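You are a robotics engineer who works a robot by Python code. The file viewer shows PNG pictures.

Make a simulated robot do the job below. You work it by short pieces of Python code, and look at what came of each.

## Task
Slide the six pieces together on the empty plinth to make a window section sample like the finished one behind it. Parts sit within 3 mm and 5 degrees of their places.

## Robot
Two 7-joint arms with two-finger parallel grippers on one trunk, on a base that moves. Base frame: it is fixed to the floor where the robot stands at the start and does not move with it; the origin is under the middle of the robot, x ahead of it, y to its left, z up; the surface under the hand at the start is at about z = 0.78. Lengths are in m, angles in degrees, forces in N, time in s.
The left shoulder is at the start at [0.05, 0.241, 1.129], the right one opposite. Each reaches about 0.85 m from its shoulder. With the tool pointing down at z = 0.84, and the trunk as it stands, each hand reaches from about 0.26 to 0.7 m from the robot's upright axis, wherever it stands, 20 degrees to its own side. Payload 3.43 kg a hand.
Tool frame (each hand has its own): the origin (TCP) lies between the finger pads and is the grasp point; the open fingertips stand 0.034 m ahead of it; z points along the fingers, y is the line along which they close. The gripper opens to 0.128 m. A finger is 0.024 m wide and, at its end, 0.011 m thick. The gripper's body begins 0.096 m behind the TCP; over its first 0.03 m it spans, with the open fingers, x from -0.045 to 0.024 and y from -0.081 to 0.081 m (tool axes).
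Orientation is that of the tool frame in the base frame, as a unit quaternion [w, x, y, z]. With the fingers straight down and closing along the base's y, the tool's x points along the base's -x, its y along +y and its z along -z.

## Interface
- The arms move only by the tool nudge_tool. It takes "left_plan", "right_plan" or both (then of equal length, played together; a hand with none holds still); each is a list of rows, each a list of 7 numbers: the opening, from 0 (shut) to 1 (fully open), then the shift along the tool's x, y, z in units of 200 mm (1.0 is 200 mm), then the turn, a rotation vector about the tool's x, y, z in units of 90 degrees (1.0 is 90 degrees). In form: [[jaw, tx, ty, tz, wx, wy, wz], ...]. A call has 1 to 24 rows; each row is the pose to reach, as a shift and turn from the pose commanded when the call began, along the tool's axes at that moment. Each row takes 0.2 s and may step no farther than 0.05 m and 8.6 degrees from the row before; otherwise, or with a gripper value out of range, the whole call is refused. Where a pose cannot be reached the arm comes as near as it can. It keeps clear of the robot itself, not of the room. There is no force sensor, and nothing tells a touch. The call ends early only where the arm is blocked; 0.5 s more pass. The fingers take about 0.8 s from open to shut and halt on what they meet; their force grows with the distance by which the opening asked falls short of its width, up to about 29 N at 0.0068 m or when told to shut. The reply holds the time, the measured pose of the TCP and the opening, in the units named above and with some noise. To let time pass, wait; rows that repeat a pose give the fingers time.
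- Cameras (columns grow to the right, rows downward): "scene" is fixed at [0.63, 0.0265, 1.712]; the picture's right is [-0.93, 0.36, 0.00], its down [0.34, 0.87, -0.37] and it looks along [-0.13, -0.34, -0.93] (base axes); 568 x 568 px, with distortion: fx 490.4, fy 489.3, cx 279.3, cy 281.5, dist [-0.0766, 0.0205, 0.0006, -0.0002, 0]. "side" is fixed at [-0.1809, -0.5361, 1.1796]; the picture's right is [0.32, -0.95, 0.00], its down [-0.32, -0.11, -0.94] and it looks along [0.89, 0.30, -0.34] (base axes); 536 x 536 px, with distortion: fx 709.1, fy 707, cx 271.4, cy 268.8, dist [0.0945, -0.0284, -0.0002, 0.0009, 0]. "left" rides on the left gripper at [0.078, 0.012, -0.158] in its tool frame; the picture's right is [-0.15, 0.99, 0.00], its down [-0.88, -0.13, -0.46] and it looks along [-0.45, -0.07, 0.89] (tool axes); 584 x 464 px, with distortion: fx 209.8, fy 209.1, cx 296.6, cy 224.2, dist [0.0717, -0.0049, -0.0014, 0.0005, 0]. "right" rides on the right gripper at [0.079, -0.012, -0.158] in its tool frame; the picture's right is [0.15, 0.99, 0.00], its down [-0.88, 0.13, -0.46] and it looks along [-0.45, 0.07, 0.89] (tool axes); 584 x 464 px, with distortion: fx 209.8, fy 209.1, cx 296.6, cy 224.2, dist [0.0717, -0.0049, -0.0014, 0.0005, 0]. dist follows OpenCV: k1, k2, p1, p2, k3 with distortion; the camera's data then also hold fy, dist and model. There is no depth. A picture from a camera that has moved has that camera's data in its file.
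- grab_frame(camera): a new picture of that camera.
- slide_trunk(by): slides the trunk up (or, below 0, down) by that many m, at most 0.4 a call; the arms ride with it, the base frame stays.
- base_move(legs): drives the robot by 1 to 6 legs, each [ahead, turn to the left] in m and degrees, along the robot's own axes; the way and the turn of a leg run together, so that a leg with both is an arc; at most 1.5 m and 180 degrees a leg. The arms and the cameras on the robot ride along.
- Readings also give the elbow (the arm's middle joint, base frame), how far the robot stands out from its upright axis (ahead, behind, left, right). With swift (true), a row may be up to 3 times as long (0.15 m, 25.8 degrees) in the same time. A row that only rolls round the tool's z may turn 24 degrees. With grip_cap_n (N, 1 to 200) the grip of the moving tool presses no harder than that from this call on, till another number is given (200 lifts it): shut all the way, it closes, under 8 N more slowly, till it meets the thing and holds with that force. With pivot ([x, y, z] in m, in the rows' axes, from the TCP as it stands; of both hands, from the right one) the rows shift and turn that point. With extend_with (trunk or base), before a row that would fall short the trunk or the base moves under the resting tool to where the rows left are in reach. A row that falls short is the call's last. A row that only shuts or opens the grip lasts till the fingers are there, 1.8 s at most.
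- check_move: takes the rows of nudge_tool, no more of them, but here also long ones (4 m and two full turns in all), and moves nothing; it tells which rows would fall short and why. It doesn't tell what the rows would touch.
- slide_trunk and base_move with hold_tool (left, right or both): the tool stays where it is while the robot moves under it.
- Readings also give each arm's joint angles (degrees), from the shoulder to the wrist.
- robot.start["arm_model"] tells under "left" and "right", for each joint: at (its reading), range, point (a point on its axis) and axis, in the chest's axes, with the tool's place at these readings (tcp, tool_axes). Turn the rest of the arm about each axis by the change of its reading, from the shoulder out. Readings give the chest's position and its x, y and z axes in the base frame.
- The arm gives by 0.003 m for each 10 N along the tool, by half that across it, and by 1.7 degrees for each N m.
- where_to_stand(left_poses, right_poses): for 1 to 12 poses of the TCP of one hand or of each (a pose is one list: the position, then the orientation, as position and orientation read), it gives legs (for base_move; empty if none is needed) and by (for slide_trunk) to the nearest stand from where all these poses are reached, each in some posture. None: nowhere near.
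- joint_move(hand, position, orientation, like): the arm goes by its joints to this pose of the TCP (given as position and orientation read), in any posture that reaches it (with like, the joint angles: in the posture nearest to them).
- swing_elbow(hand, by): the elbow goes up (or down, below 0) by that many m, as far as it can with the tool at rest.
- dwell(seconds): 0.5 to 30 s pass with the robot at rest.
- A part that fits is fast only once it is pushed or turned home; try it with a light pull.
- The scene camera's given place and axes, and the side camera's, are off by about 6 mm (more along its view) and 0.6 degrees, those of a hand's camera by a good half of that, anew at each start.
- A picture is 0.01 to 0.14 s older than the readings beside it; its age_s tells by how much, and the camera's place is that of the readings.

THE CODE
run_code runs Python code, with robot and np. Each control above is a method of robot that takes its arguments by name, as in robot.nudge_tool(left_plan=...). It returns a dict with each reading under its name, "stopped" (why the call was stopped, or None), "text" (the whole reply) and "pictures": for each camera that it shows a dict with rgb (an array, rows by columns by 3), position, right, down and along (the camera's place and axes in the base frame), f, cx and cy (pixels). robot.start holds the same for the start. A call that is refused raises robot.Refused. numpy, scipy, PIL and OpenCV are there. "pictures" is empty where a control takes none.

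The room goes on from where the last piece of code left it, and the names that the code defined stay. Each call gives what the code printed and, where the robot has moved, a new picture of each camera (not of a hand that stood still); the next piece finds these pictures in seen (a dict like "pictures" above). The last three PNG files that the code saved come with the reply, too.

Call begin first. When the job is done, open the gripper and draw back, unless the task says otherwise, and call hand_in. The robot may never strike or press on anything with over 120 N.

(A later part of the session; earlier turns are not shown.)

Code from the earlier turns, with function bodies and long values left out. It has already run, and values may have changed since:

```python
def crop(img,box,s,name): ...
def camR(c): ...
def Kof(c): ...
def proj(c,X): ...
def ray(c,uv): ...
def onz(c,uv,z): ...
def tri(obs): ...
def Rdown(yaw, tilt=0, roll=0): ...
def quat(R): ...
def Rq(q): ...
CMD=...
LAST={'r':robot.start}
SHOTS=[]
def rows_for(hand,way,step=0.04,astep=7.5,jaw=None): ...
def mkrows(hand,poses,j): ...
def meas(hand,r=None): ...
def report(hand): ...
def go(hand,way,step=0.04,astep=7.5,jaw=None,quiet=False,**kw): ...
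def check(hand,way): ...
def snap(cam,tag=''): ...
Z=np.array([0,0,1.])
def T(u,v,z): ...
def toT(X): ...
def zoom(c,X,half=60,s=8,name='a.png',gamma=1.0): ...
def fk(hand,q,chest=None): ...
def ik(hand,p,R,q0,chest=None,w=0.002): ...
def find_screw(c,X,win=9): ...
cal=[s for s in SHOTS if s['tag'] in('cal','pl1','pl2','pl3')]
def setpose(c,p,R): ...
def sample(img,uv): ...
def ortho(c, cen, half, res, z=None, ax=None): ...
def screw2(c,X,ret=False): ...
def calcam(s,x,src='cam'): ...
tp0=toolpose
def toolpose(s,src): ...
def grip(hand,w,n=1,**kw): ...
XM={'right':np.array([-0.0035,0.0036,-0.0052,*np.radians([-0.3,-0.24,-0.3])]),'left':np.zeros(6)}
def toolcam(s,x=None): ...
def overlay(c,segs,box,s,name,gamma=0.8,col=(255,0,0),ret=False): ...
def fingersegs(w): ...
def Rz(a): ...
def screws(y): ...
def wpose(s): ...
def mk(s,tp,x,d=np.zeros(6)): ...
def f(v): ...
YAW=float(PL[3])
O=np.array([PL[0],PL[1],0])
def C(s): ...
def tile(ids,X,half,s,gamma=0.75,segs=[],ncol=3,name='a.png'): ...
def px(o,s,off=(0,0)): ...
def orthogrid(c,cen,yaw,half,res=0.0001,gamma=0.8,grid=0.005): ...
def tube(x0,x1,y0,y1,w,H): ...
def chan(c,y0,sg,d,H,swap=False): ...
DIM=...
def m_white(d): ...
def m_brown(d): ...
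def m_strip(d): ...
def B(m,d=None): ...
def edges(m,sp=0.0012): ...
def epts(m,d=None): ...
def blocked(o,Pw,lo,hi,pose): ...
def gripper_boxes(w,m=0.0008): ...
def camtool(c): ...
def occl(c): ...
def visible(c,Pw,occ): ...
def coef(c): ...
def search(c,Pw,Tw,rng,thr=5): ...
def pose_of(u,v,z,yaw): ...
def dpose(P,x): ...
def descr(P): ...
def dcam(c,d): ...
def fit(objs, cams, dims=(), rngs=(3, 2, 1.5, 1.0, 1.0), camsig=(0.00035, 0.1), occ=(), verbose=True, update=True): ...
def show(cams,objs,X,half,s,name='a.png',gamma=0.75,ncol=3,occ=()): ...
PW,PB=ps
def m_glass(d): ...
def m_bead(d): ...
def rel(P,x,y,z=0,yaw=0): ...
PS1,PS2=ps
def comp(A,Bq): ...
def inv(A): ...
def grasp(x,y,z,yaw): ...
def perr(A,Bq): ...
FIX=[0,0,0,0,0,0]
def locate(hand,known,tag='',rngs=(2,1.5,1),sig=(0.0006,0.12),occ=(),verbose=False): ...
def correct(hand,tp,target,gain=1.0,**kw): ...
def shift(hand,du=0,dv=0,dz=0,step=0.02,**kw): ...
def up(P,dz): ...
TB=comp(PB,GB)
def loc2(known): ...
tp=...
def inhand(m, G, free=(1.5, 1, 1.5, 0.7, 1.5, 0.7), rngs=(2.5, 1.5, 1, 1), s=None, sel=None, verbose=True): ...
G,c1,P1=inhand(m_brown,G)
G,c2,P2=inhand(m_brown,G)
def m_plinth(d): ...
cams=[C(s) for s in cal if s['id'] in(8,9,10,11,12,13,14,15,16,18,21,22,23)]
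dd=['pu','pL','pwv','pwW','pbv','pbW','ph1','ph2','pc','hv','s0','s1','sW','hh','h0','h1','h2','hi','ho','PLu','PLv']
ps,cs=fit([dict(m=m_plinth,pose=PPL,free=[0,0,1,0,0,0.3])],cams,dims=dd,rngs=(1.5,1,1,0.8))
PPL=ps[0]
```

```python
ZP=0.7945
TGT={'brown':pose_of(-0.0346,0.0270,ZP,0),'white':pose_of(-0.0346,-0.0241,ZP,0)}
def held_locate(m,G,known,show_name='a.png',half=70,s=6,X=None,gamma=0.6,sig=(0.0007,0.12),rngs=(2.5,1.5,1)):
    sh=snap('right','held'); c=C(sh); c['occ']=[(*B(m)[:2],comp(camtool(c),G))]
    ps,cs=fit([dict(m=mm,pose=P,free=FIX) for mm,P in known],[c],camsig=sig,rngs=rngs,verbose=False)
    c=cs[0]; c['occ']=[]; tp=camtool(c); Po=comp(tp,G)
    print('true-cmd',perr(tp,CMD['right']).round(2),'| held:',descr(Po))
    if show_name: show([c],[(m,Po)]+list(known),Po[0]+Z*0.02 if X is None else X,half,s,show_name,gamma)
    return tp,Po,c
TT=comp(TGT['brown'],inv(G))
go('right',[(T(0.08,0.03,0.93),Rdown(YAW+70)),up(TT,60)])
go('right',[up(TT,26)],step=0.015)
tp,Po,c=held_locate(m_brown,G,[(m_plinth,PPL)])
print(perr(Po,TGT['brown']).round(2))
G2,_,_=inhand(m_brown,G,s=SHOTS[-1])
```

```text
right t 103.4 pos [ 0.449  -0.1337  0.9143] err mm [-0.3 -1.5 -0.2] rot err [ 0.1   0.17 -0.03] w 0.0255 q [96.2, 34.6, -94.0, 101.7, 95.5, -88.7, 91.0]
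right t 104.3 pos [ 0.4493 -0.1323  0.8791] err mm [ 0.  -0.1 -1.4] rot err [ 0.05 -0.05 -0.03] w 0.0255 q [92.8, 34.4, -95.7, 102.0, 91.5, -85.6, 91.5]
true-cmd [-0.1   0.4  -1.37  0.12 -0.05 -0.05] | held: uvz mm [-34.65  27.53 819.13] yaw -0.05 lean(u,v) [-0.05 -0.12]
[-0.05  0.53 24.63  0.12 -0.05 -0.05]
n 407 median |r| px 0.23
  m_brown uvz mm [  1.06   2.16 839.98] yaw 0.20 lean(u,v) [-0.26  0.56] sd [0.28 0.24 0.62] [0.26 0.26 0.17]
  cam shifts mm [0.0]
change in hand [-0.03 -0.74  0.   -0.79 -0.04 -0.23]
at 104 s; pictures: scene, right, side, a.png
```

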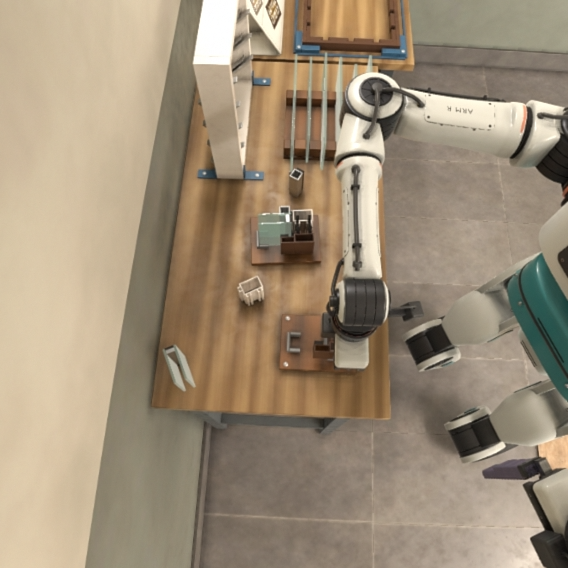

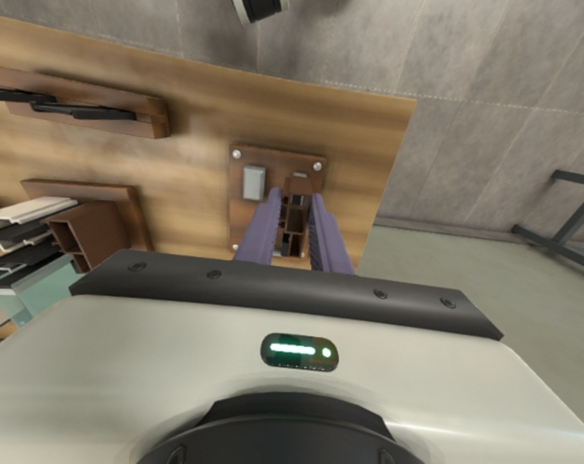

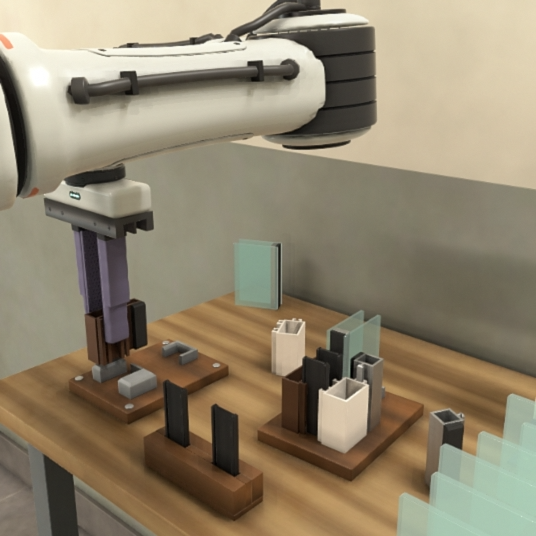

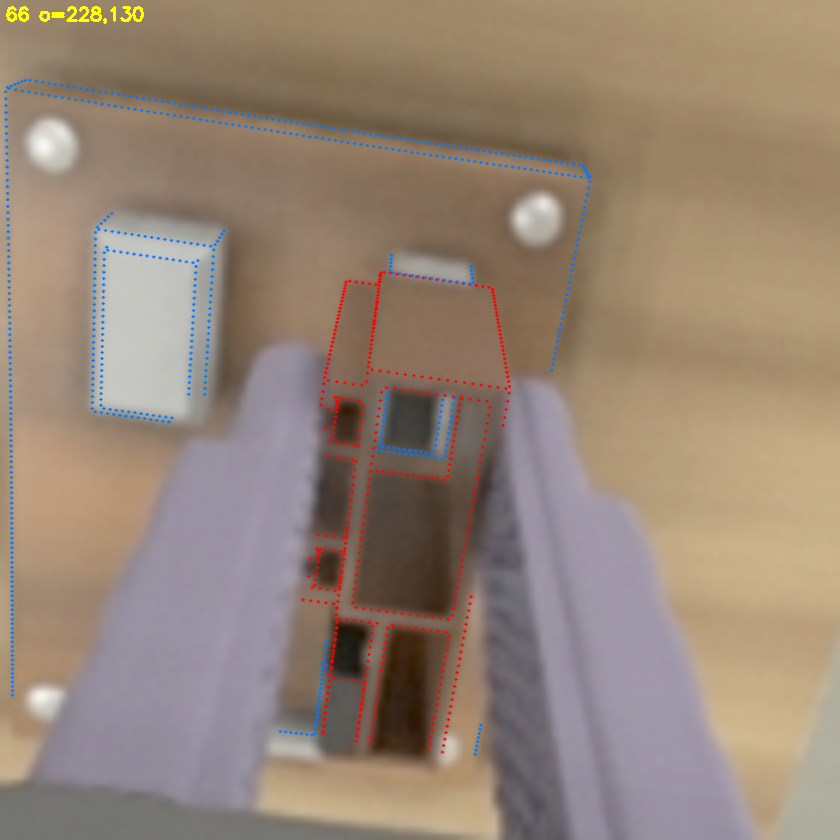

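```python
for dz in(-8,-7,-6):
    shift('right',dz=dz,step=0.003)
    tp,Po,c=held_locate(m_brown,G,[(m_plinth,PPL)])
    G2,_,_=inhand(m_brown,G,s=SHOTS[-1],verbose=False)
```

```text
true-cmd [-0.51 -0.46 -1.04  0.08 -0.07  0.02] | held: uvz mm [-35.03  26.63 811.47] yaw 0.02 lean(u,v) [-0.07 -0.08]
change in hand [ 0.13  0.07 -0.05  0.1  -0.14 -0.02]
true-cmd [-0.02  0.26 -0.46  0.08 -0.11 -0.03] | held: uvz mm [-34.5   27.34 805.05] yaw -0.03 lean(u,v) [-0.11 -0.08]
change in hand [-1.2  -0.04  0.68 -0.04  0.92 -0.09]
true-cmd [ 0.12  0.5  -0.34 -0.12  0.01  0.  ] | held: uvz mm [-34.49  27.37 799.16] yaw 0.00 lean(u,v) [0.01 0.12]
change in hand [-0.31 -0.02  0.16 -0.07  0.23 -0.1 ]
at 107 s; pictures: scene, right, side, a.png
```

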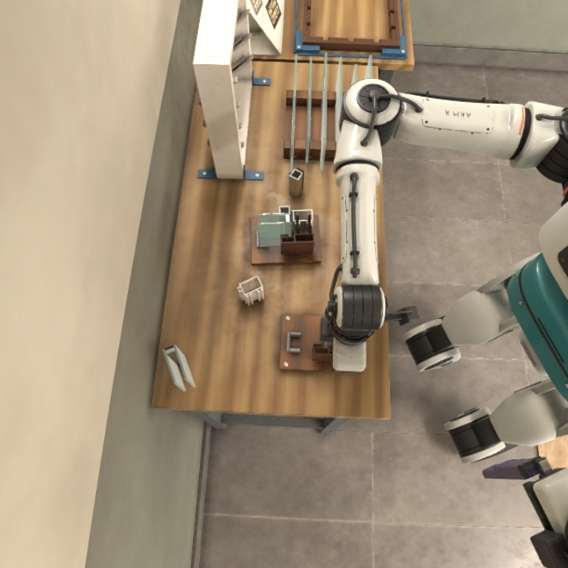

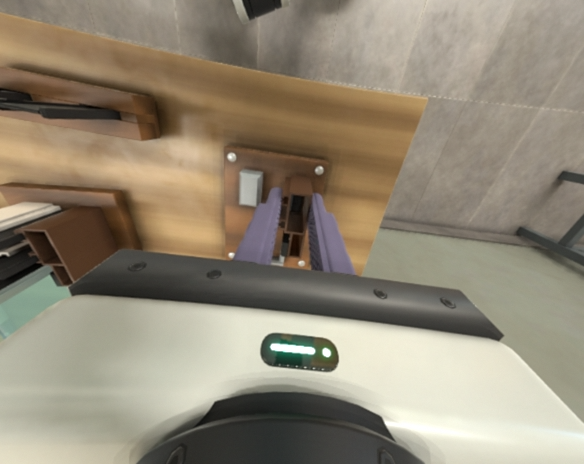

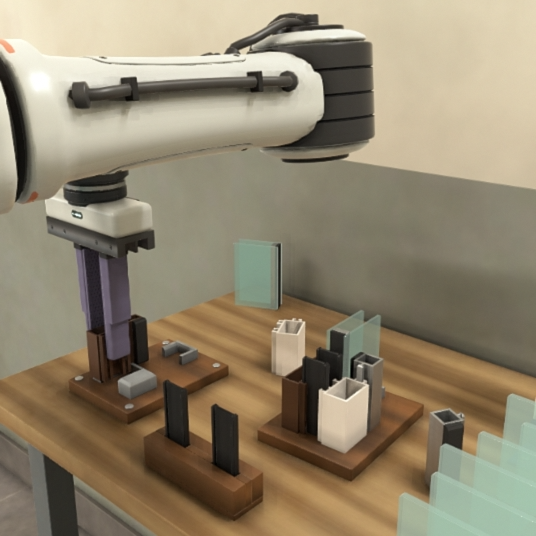

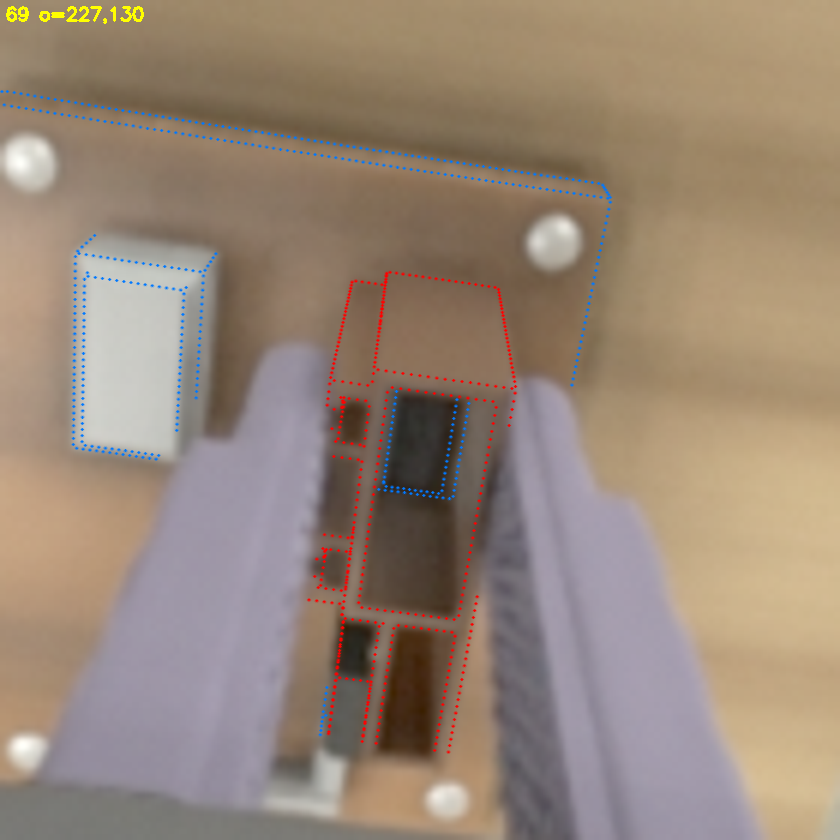

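```python
shift('right',dz=-3.5,step=0.002)
tp,Po,c=held_locate(m_brown,G,[(m_plinth,PPL)],None)
shift('right',dz=-2.0,step=0.002)
tp,Po,c=held_locate(m_brown,G,[(m_plinth,PPL)],None)
G2,_,_=inhand(m_brown,G,s=SHOTS[-1],verbose=False)
grip('right',0.045,2)
a=snap('right')
shift('right',dz=50,step=0.015)
b=snap('right')
go('right',[(T(0.04,0.0,0.91),Rdown(YAW+20))],jaw=0.07/0.128); c=snap('right')
ps,cs=fit([dict(m=m_brown,pose=TGT['brown'],free=[1,1,2,0.5,0.5,1]),dict(m=m_plinth,pose=PPL,free=FIX)],[C(a),C(b),C(c)],rngs=(2,1.2,1))
PBn=ps[0]
show(cs,[(m_brown,PBn),(m_plinth,PPL)],PBn[0]+Z*.03,65,4,'a.png',0.6)
```

```text
true-cmd [ 0.17  0.1  -0.68  0.12 -0.06  0.02] | held: uvz mm [-34.37  27.22 795.32] yaw 0.02 lean(u,v) [-0.06 -0.12]
true-cmd [ 0.    0.1   1.07  0.15 -0.24  0.  ] | held: uvz mm [-34.34  27.26 795.08] yaw -0.00 lean(u,v) [-0.24 -0.15]
change in hand [-0.34  0.1   0.27  0.12  0.19 -0.03]
grip right asked 0.045 width 0.0459 None
right t 111.6 pos [ 0.5092 -0.1856  0.9094] err mm [ 0.5 -0.9 -0.6] rot err [ 0. -0. -0.] w 0.0697 q [95.1, 36.6, -93.7, 89.1, 94.1, -89.5, 55.9]
n 3267 median |r| px 0.18
  m_brown uvz mm [-33.88  27.02 794.49] yaw -0.20 lean(u,v) [-0.49  0.21] sd [0.14 0.16 0.25] [0.18 0.16 0.12]
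  m_plinth uvz mm [  0.     0.   793.87] yaw 0.01 lean(u,v) [0. 0.] sd [0. 0. 0.] [0. 0. 0.]
  cam shifts mm [0.9, 0.2, 0.6]
at 112 s; pictures: scene, right, side, a.png
```

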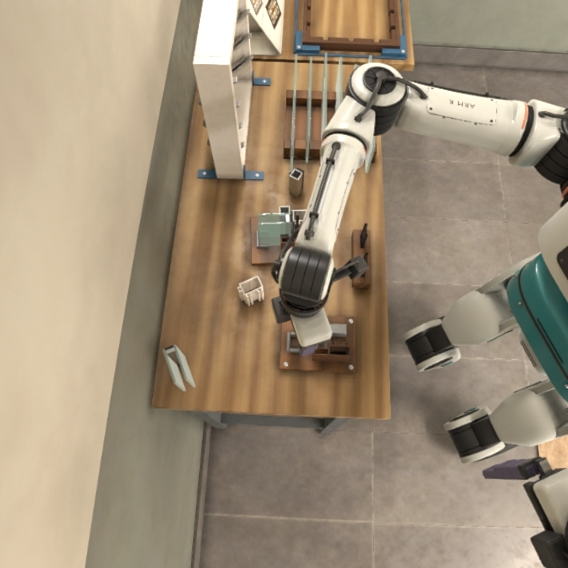

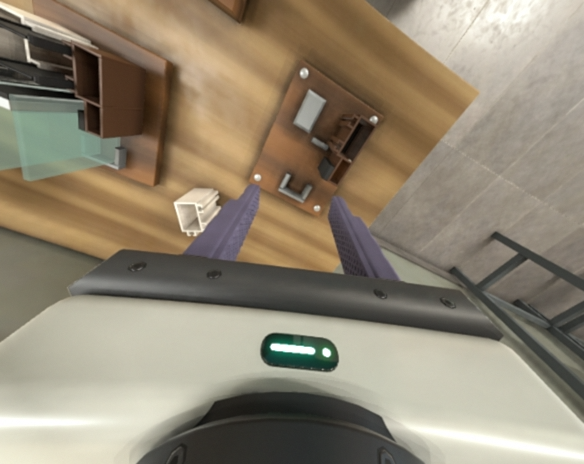

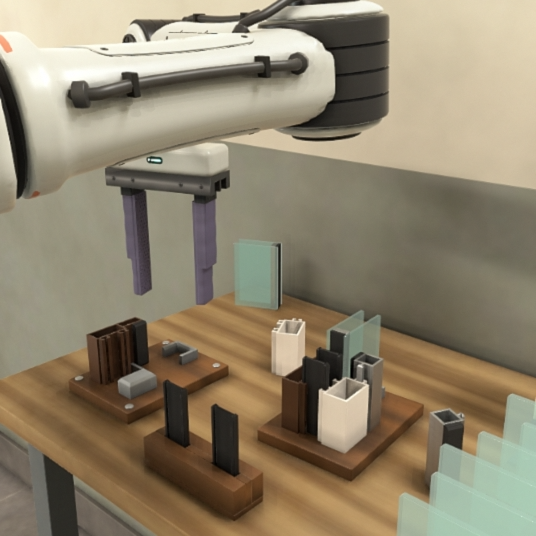

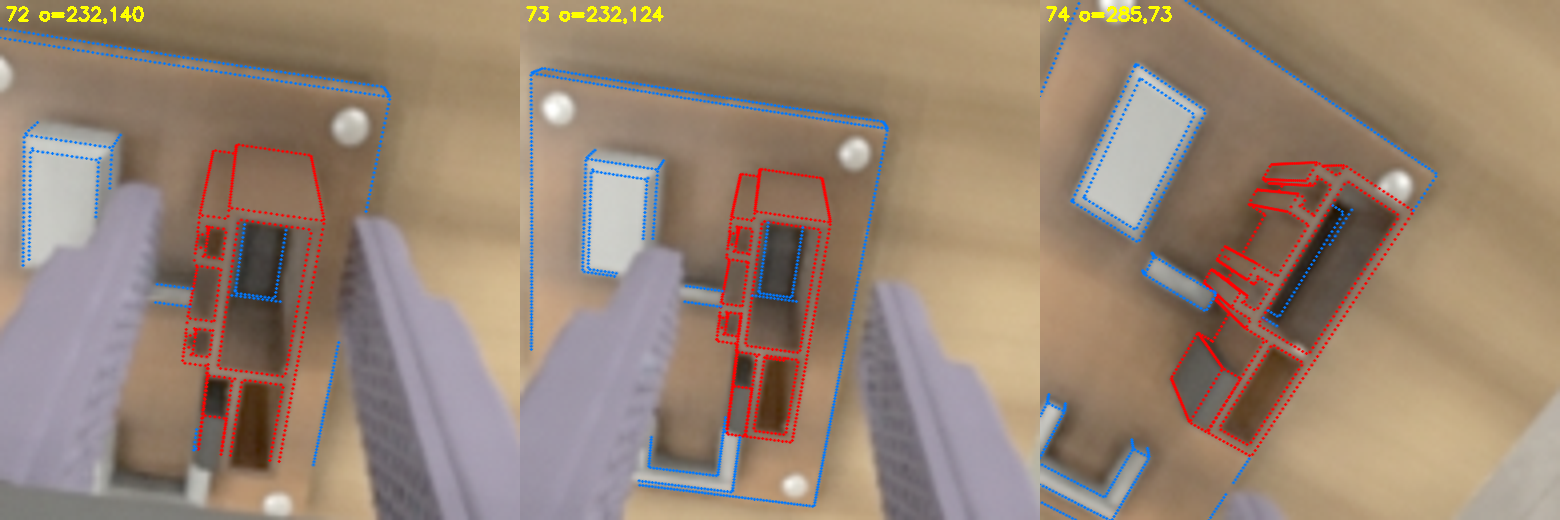

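```python
GW=grasp(3,-2,55-27+34,90); TW=comp(PW,GW)
way=[up(TW,75),up(TW,45)]
print(check('right',way+[TW]))
go('right',way,jaw=0.068/0.128)
tp,c=locate('right',[(m_white,PW),(m_brown,PBn),(m_plinth,PPL)])
go('right',[TW],step=0.015)
tp,c=locate('right',[(m_white,PW),(m_brown,PBn),(m_plinth,PPL)]); print(perr(tp,TW).round(2))
show([c],[(m_white,PW)],PW[0]+Z*.04,70,6,'a.png',0.8)
```

```text
every row is in reach
right t 115.1 pos [ 0.5595 -0.3145  0.888 ] err mm [-1.3  0.1 -0. ] rot err [-0.01  0.16  0.  ] w 0.0674 q [91.6, 43.6, -93.1, 72.3, 91.8, -88.5, -65.8]
true-cmd [-0.19 -0.39  0.09  0.01  0.19  0.16]  reading-cmd [-0.42 -0.15  0.08  0.02  0.11 -0.01]
right t 116.1 pos [ 0.5607 -0.3148  0.843 ] err mm [-0.1 -0.2 -0. ] rot err [ 0.08  0.08 -0.16] w 0.0674 q [86.7, 43.2, -93.5, 71.5, 89.7, -83.8, -65.9]
true-cmd [-0.2   0.2  -0.61  0.01  0.09  0.01]  reading-cmd [-0.13 -0.02 -0.12  0.08  0.09 -0.12]
[-0.2   0.2  -0.61  0.01  0.09  0.01]
at 116 s; pictures: scene, right, side, a.png
```

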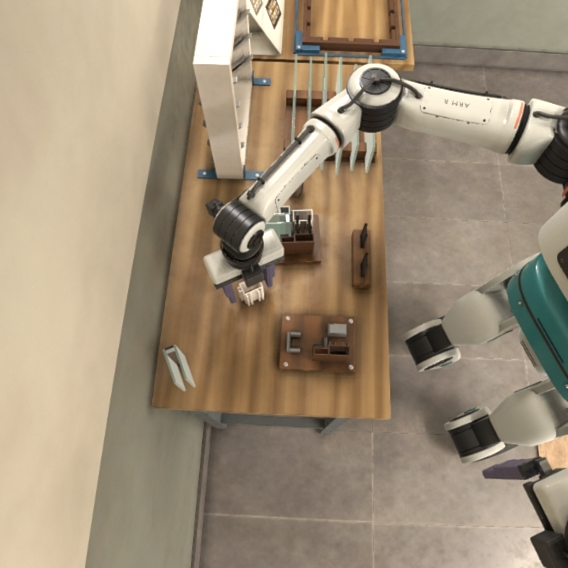

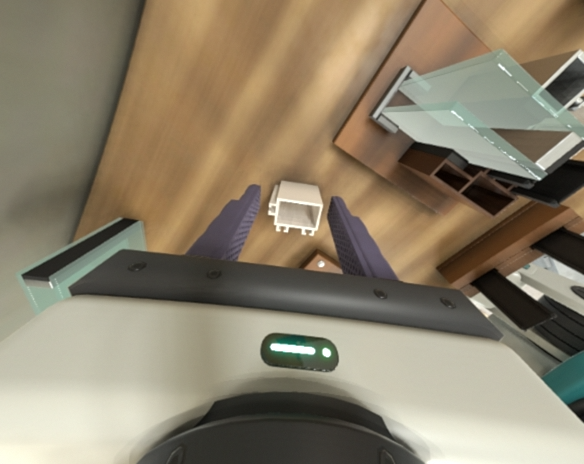

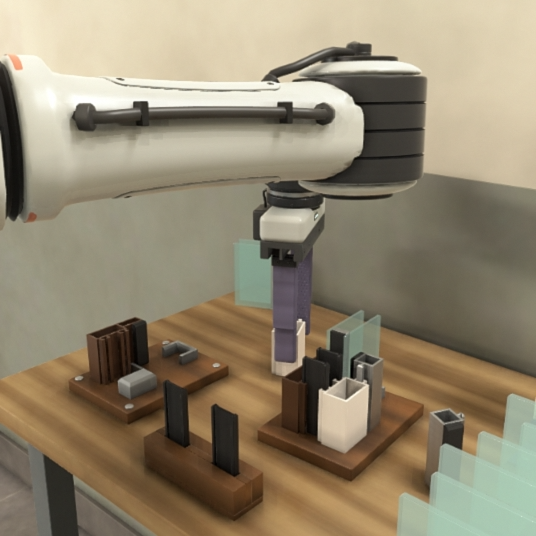

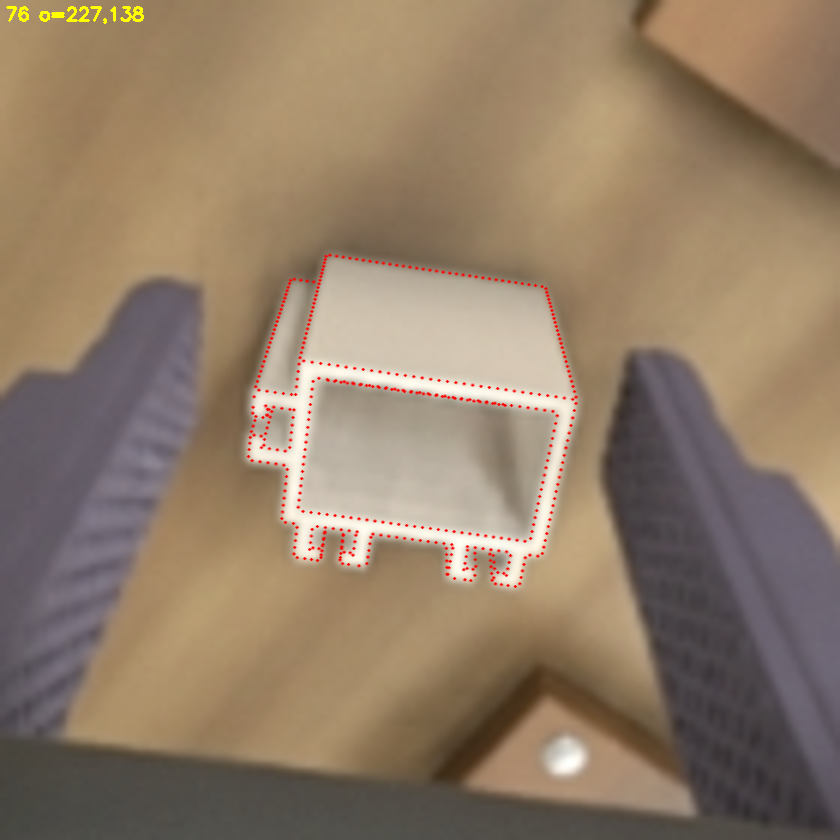

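```python
grip('right',0.054); grip('right',0.0,grip_cap_n=20)
G=comp(inv(tp),PW)
shift('right',dz=10,step=0.005); shift('right',dz=80,step=0.02)
G,c2,P2=inhand(m_white,G,free=(1,1,0.5,0.7,0.7,0.7))
TT=comp(TGT['white'],inv(G))
go('right',[up(TT,75)])
go('right',[up(TT,26)],step=0.012)
tp,Po,c=held_locate(m_white,G,[(m_plinth,PPL),(m_brown,PBn)],gamma=0.75)
print(perr(Po,TGT['white']).round(2))
G2,_,_=inhand(m_white,G,s=SHOTS[-1],verbose=False)
```

```text
grip right asked 0.054 width 0.0554 None
grip right asked 0.0 width 0.0452 None
n 395 median |r| px 0.09
  m_white uvz mm [  1.62   2.8  838.67] yaw -90.01 lean(u,v) [0.09 0.18] sd [0.15 0.17 0.34] [0.22 0.13 0.22]
  cam shifts mm [0.0]
change in hand [-0.05 -0.03  0.07 -0.11  0.04  0.01]
right t 121.9 pos [ 0.4307 -0.181   0.931 ] err mm [-2.  -1.3  0.2] rot err [ 0.19 -0.04 -0.01] w 0.045 q [97.4, 44.4, -91.5, 108.7, 96.5, -91.6, -2.0]
right t 123.4 pos [ 0.4317 -0.1802  0.8824] err mm [-1.  -0.5  0.6] rot err [0.13 0.06 0.09] w 0.045 q [93.9, 44.2, -95.7, 109.1, 91.9, -86.1, -1.7]
true-cmd [-0.85 -0.66 -1.13  0.22  0.01  0.02] | held: uvz mm [-35.47 -24.53 819.38] yaw 0.02 lean(u,v) [ 0.01 -0.22]
[-0.87 -0.43 24.88  0.22  0.01  0.02]
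change in hand [-0.27 -0.09  0.67  0.03  0.08  0.06]
at 123 s; pictures: scene, right, side, a.png
```

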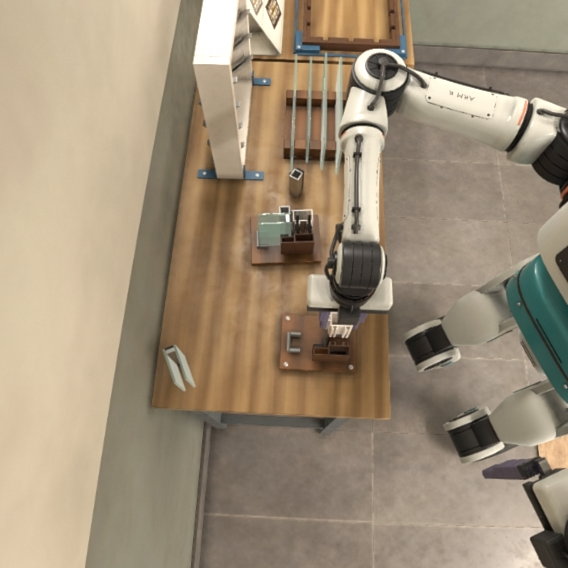

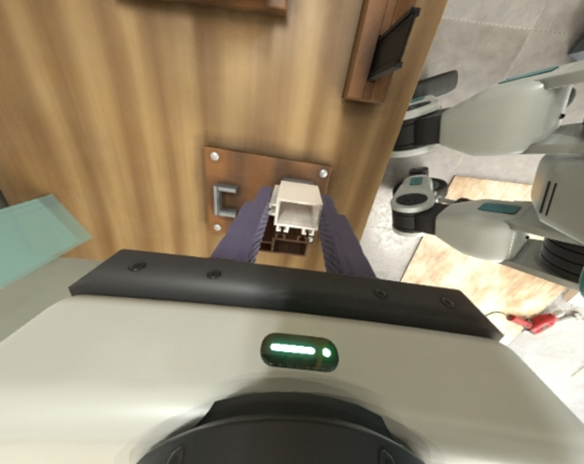

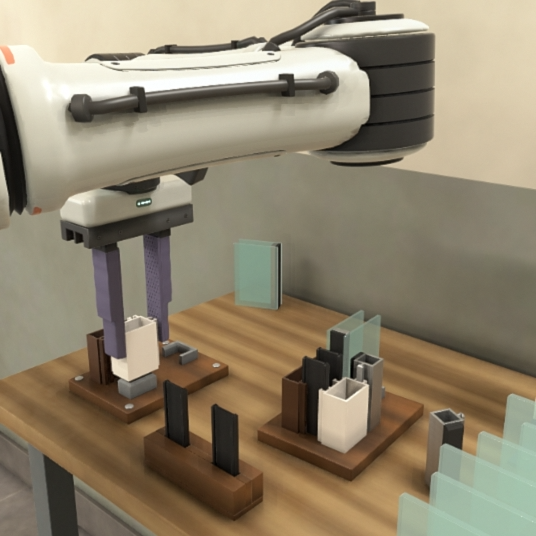

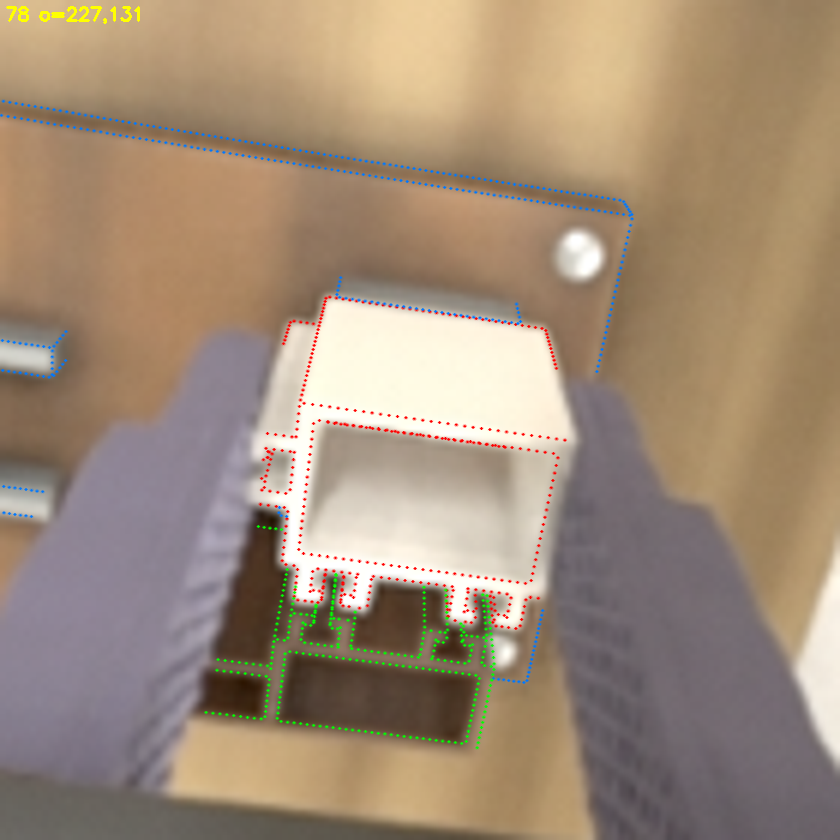

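```python
shift('right',0.4,0.2,-5,step=0.003)
tp,Po,c=held_locate(m_white,G,[(m_plinth,PPL),(m_brown,PBn)],None)
assert np.abs(perr(Po,TGT['white'])[:2]).max()<1.3
for dz in(-5,-6,-6):
    shift('right',dz=dz,step=0.003)
    tp,Po,c=held_locate(m_white,G,[(m_plinth,PPL),(m_brown,PBn)],gamma=0.75)
    G2,_,_=inhand(m_white,G,s=SHOTS[-1],verbose=False)
    assert perr(tp,CMD['right'])[2]<1.5
```

```text
true-cmd [-0.46 -0.67 -0.87  0.17  0.05 -0.02] | held: uvz mm [-34.71 -24.39 814.64] yaw -0.02 lean(u,v) [ 0.05 -0.17]
true-cmd [-0.51 -0.77 -1.9   0.18  0.08 -0.  ] | held: uvz mm [-34.8  -24.48 808.61] yaw -0.00 lean(u,v) [ 0.08 -0.18]
change in hand [-0.37 -0.09  0.65 -0.03  0.14 -0.03]
true-cmd [ 0.03 -0.1  -0.89  0.15 -0.02 -0.01] | held: uvz mm [-34.14 -23.83 803.61] yaw -0.01 lean(u,v) [-0.02 -0.15]
change in hand [-0.25 -0.08  0.4  -0.05  0.12 -0.07]
true-cmd [ 0.02 -0.07 -0.71  0.19 -0.   -0.05] | held: uvz mm [-34.18 -23.77 797.8 ] yaw -0.05 lean(u,v) [-0.   -0.19]
change in hand [-0.11 -0.09  0.19 -0.07  0.13 -0.06]
at 126 s; pictures: scene, right, side, a.png
```

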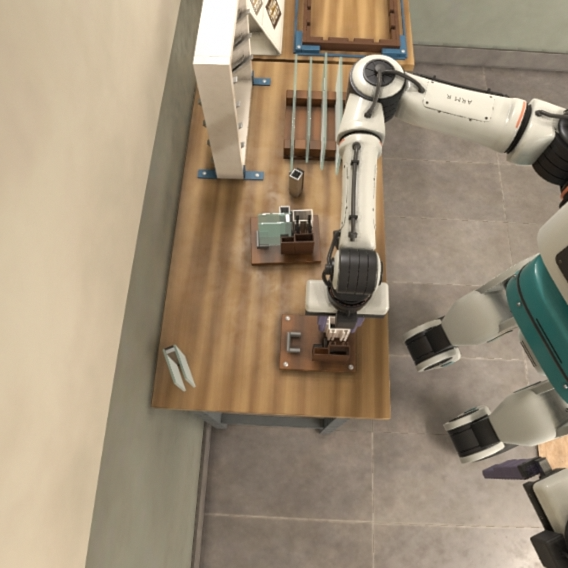

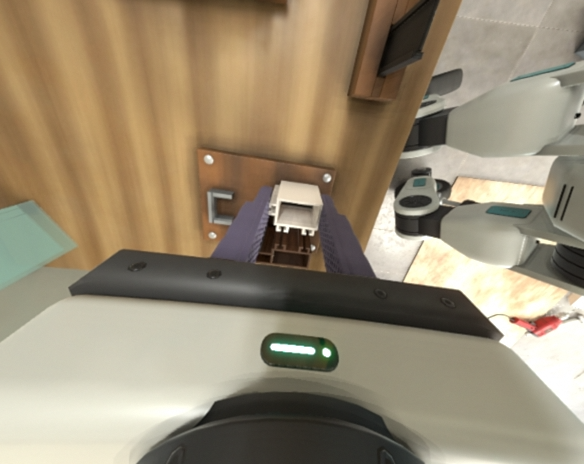

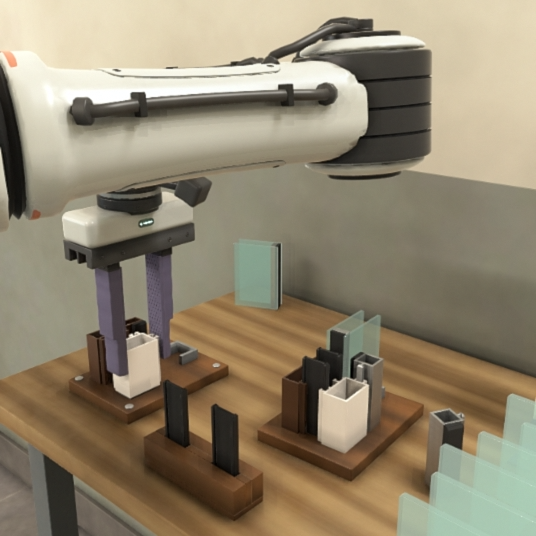

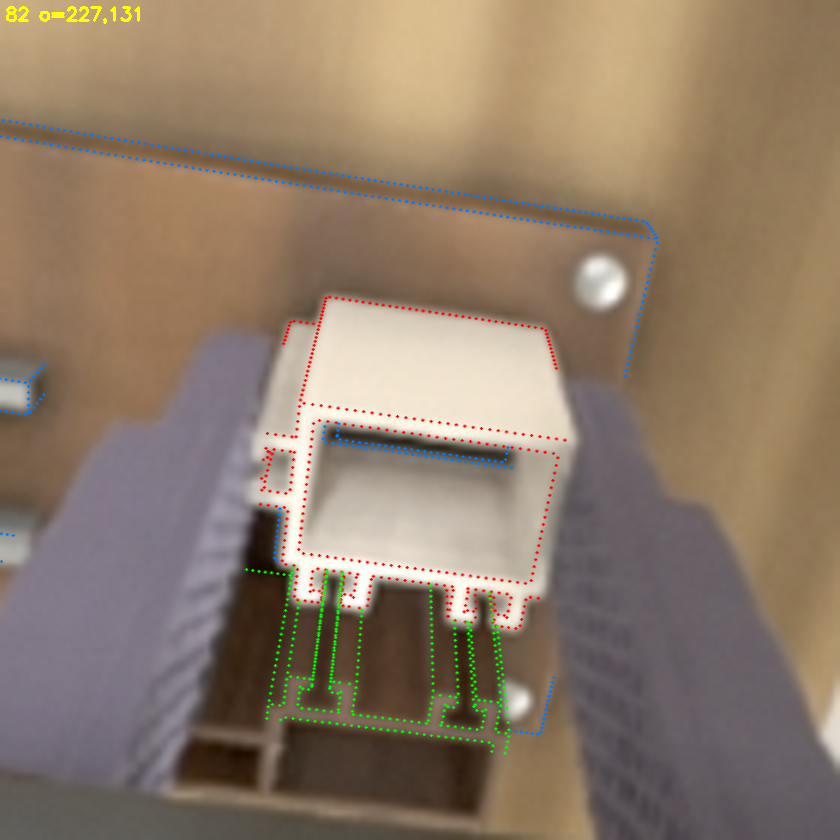

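```python
shift('right',dz=-3.8,step=0.002)
tp,Po,c=held_locate(m_white,G,[(m_plinth,PPL),(m_brown,PBn)],None)
grip('right',0.062,2)
shift('right',dz=50,step=0.015)
sh=[snap('right')]
for p,R in[(T(-0.034,0.075,0.90),Rdown(YAW+90)),(T(0.02,0.05,0.90),Rdown(YAW+45)),(T(0.045,0.0,0.895),Rdown(YAW)),(T(0.0,0.0,0.90),Rdown(YAW)),(T(0.01,-0.03,0.90),Rdown(YAW-40))]:
    go('right',[(p,R)],jaw=0.1/0.128,quiet=True); sh.append(snap('right'))
ps,cs=fit([dict(m=m_brown,pose=TGT['brown'],free=[1,1,2,0,0,1]),dict(m=m_white,pose=TGT['white'],free=[1,1,2,0,0,1]),dict(m=m_plinth,pose=PPL,free=FIX)],[C(s) for s in sh],rngs=(2,1.2,1))
PBn,PWn=ps[:2]
show(cs,[(m_brown,PBn),(m_white,PWn),(m_plinth,PPL)],T(-0.03,0,0.84),65,4,'a.png',0.6)
```

```text
true-cmd [-0.    0.03  0.2   0.12 -0.   -0.03] | held: uvz mm [-34.2  -23.74 794.91] yaw -0.03 lean(u,v) [-0.   -0.12]
grip right asked 0.062 width 0.0625 None
n 9207 median |r| px 0.19
  m_brown uvz mm [-34.09  27.12 795.46] yaw 0.01 lean(u,v) [0. 0.] sd [0.05 0.06 0.2 ] [0.   0.   0.08]
  m_white uvz mm [-34.13 -23.69 795.19] yaw 0.16 lean(u,v) [0. 0.] sd [0.05 0.05 0.18] [0.   0.   0.08]
  m_plinth uvz mm [  0.     0.   793.87] yaw 0.01 lean(u,v) [0. 0.] sd [0. 0. 0.] [0. 0. 0.]
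  cam shifts mm [0.5, 0.3, 0.4, 0.3, 0.6, 0.7]
at 136 s; pictures: scene, right, side, a.png
```

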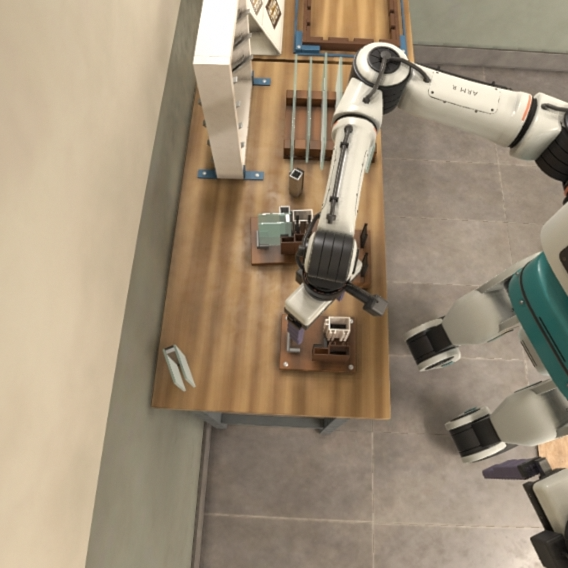

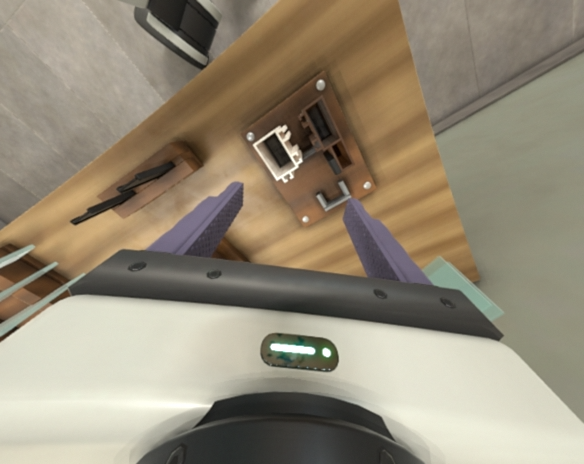

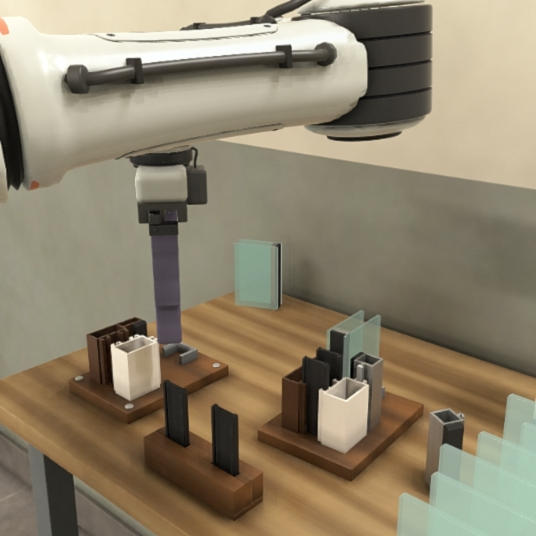

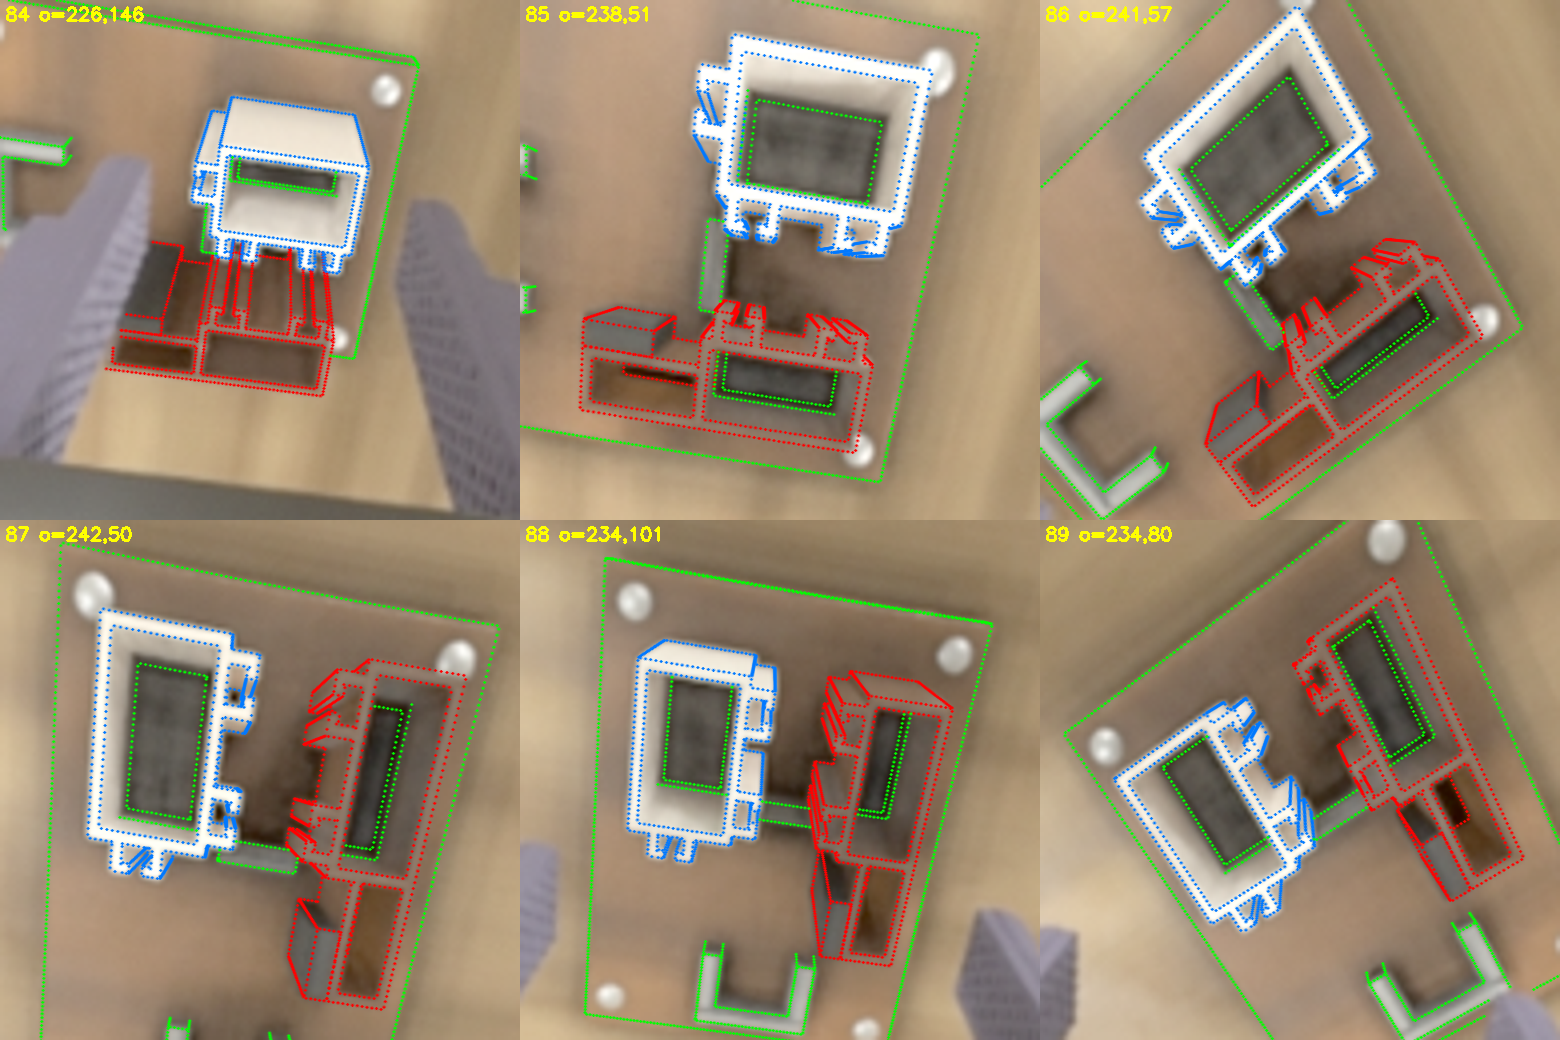

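```python
print(LAST['r']['left_joint angles'])
for yaw,tilt,d,z in[(-90,80,0.09,0.865),(-75,75,0.09,0.865),(-65,75,0.09,0.865),(-65,65,0.09,0.855),(-75,60,0.09,0.85)]:
    R=Rdown(YAW+yaw,tilt); h=R[:,2].copy(); h[2]=0; h/=np.linalg.norm(h)
    p=T(-0.034,0.003,z)-h*d; q=ik('left',p,R,LAST['r']['left_joint angles'],w=0.001); pts=fk('left',q[0])[2]
    cam=p+R@[0.078,0.012,-0.158]
    print(yaw,tilt,toT(p),q,'elbow',pts[3],'wrist',toT(pts[5]),'cam',toT(cam),np.linalg.norm(cam-T(-0.034,0.003,0.85)))
    print('   ',check('left',[(p-h*0.08+Z*0.08,R),(p,R)]))
```

```text
[111.0, 50.4, -82.4, 117.2, 113.5, -104.4, 70.9]
-90 80 [-0.034  0.093  0.865] (array([ 53. ,   8.4, -53.5,  46. , 125. , -84.2, -96.2]), np.float64(0.0), np.float64(0.0)) elbow [0.3041 0.2709 0.9568] wrist [-0.034   0.3253  0.9058] cam [-0.022   0.2621  0.8156] 0.2616898835075662
    every row is in reach
-75 75 [-0.0573  0.0899  0.865 ] (array([ 42. ,  23.1, -52.8,  80.1, 116. , -59.8, -77.4]), np.float64(0.0), np.float64(0.0)) elbow [0.2541 0.3485 0.9249] wrist [-0.1161  0.3107  0.9264] cam [-0.0904  0.26    0.8306] 0.2637959168242944
    every row is in reach
-65 75 [-0.072   0.0846  0.865 ] (array([ 36.7,  29.7, -54.9,  94.6, 109.3, -44.2, -67.3]), np.float64(0.0), np.float64(0.0)) elbow [0.2251 0.3809 0.9178] wrist [-0.1684  0.2907  0.9262] cam [-0.1342  0.2463  0.8306] 0.2637959168242943
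    every row is in reach
-65 65 [-0.072   0.0846  0.855 ] (array([ 48.4,  32.8, -67.6,  97.1, 103.3, -40.4, -54.2]), np.float64(0.0), np.float64(0.0)) elbow [0.2575 0.3939 0.9594] wrist [-0.1622  0.2783  0.9547] cam [-0.1356  0.2493  0.8511] 0.26643342627722866
    every row is in reach
-75 60 [-0.0573  0.0899  0.85  ] (array([ 53.4,  26.2, -66.3,  84.7, 108.3, -55.4, -63.7]), np.float64(0.0), np.float64(0.0)) elbow [0.2847 0.3619 0.9691] wrist [-0.1101  0.2877  0.9679] cam [-0.0912  0.2629  0.8615] 0.26634894871883663
    every row is in reach
at 136 s; pictures: scene, side
```

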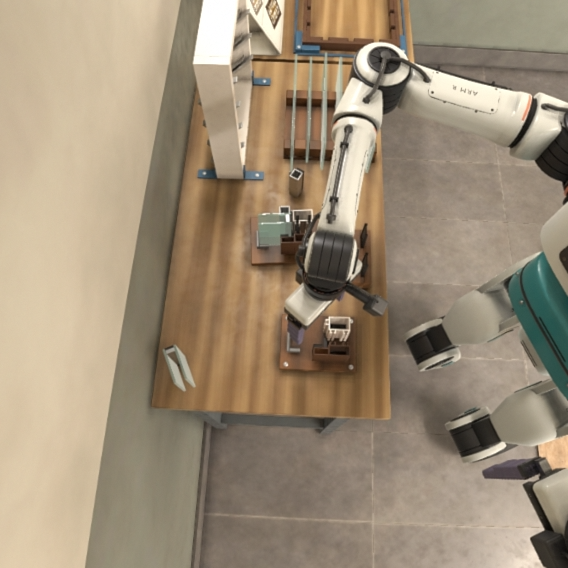

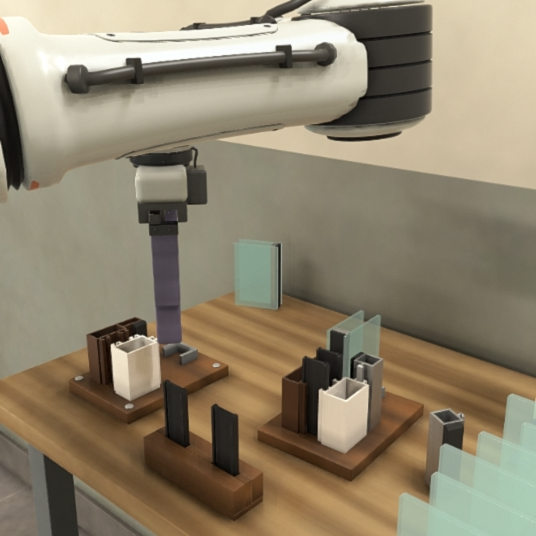

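```python
for yaw,tilt,d,z in[(90,-80,0.06,0.865),(100,-75,0.06,0.865),(105,-80,0.06,0.865),(105,-70,0.06,0.865)]:
    R=Rdown(YAW+yaw,tilt); h=R[:,2].copy(); h[2]=0; h/=np.linalg.norm(h)
    p=T(-0.028,0.003,z)-h*d; q=ik('left',p,R,[60,20,-60,80,115,-80,80],w=0.001); pts=fk('left',q[0])[2]
    cam=p+R@[0.078,0.012,-0.158]
    print(yaw,tilt,toT(p),q,'elbow',pts[3],'wrist',toT(pts[5]),'cam',toT(cam),np.linalg.norm(cam-T(-0.034,0.003,0.85)))
    print('   ',check('left',[(np.array([0.42,0.13,1.0]),Rdown(YAW+yaw,-30)),(p-h*0.08+Z*0.06,R),(p,R)]))
```

```text
90 -80 [-0.028  0.063  0.865] (array([ 53.4,   5.9, -55.9,  46. , 125.8, -80.9,  84.3]), np.float64(0.0), np.float64(0.0)) elbow [0.3058 0.2569 0.9574] wrist [-0.0281  0.2958  0.9059] cam [-0.04    0.2051  0.9693] 0.23469799862448512
    every row is in reach
100 -75 [-0.0384  0.0621  0.865 ] (array([ 48.4,  16.8, -58.5,  70. , 120.7, -62.7,  97.7]), np.float64(0.0), np.float64(0.0)) elbow [0.2827 0.3148 0.9408] wrist [-0.0779  0.2869  0.9261] cam [-0.0732  0.1904  0.9812] 0.2321393670052495
    every row is in reach
105 -80 [-0.0435  0.061   0.865 ] (array([ 42.8,  19. , -56.2,  75.1, 122.4, -56.7,  96.3]), np.float64(0.0), np.float64(0.0)) elbow [0.2611 0.3267 0.9219] wrist [-0.1036  0.2855  0.906 ] cam [-0.0919  0.1951  0.9693] 0.23336775450991123
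    every row is in reach
105 -70 [-0.0435  0.061   0.865 ] (array([ 48.7,  21.2, -61.4,  80.2, 113.9, -54.3, 108.5]), np.float64(0.0), np.float64(0.0)) elbow [0.2784 0.3372 0.9456] wrist [-0.1008  0.275   0.9458] cam [-0.0866  0.1755  0.9923] 0.22974900625151679
    every row is in reach
at 136 s; pictures: scene, side
```

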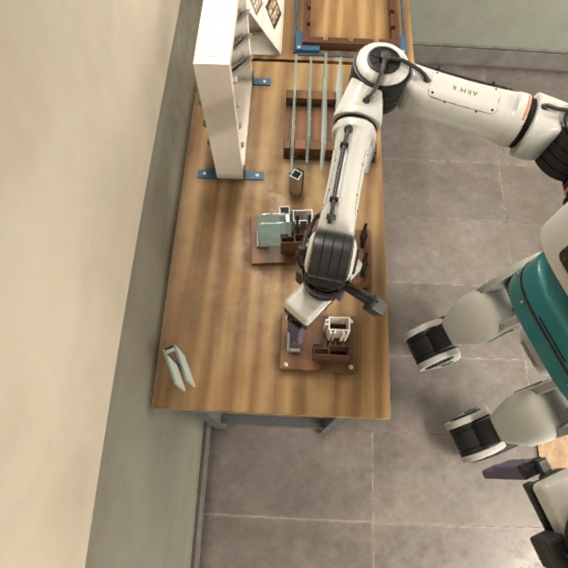

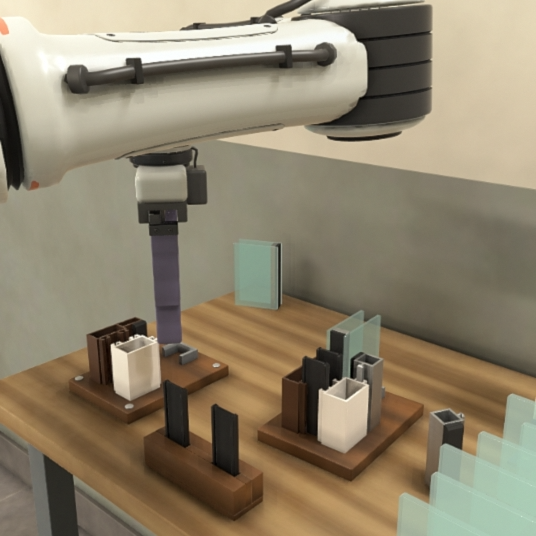

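```python
HOLD=[(np.array([[-.101,-.236,0]]),np.array([[-.068,-.128,0.811]]),(O,Rz(YAW)))]
PS1u=(PS1[0]+PS1[1]@[0,0,0.07]-Z*0.07,Rz(YAW))
GS=grasp(0,0,80-20+34,0); TS=comp(PS1u,GS)
go('right',[(T(-0.03,-0.05,0.95),Rdown(YAW)),up(TS,60),up(TS,35)],jaw=0.044/0.128)
RL=Rdown(YAW+96,-78); hL=RL[:,2].copy(); hL[2]=0; hL/=np.linalg.norm(hL)
def LP(d,z=0.865): return (T(-0.028,0.003,z)-hL*d,RL)
go('left',[(np.array([0.42,0.13,1.0]),Rdown(YAW+96,-30)),LP(0.14,0.93),LP(0.12,0.88)])
print(LAST['r']['left_elbow'])
```

```text
right t 138.3 pos [ 0.3313 -0.2724  0.9129] err mm [-3.  -0.2 -0.7] rot err [0.25 0.07 0.24] w 0.0444 q [94.7, 70.8, -92.4, 132.3, 92.6, -90.3, 84.9]
left t 143.3 pos [ 0.4828 -0.0433  0.8789] err mm [-1.2 -2.9 -1.1] rot err [-0.28  0.24 -0.19] w 0.1282 q [57.4, 21.1, -68.7, 60.1, 140.2, -71.1, 85.4]
[0.3039, 0.3328, 0.9783]
at 143 s; pictures: scene, right, left, side
```

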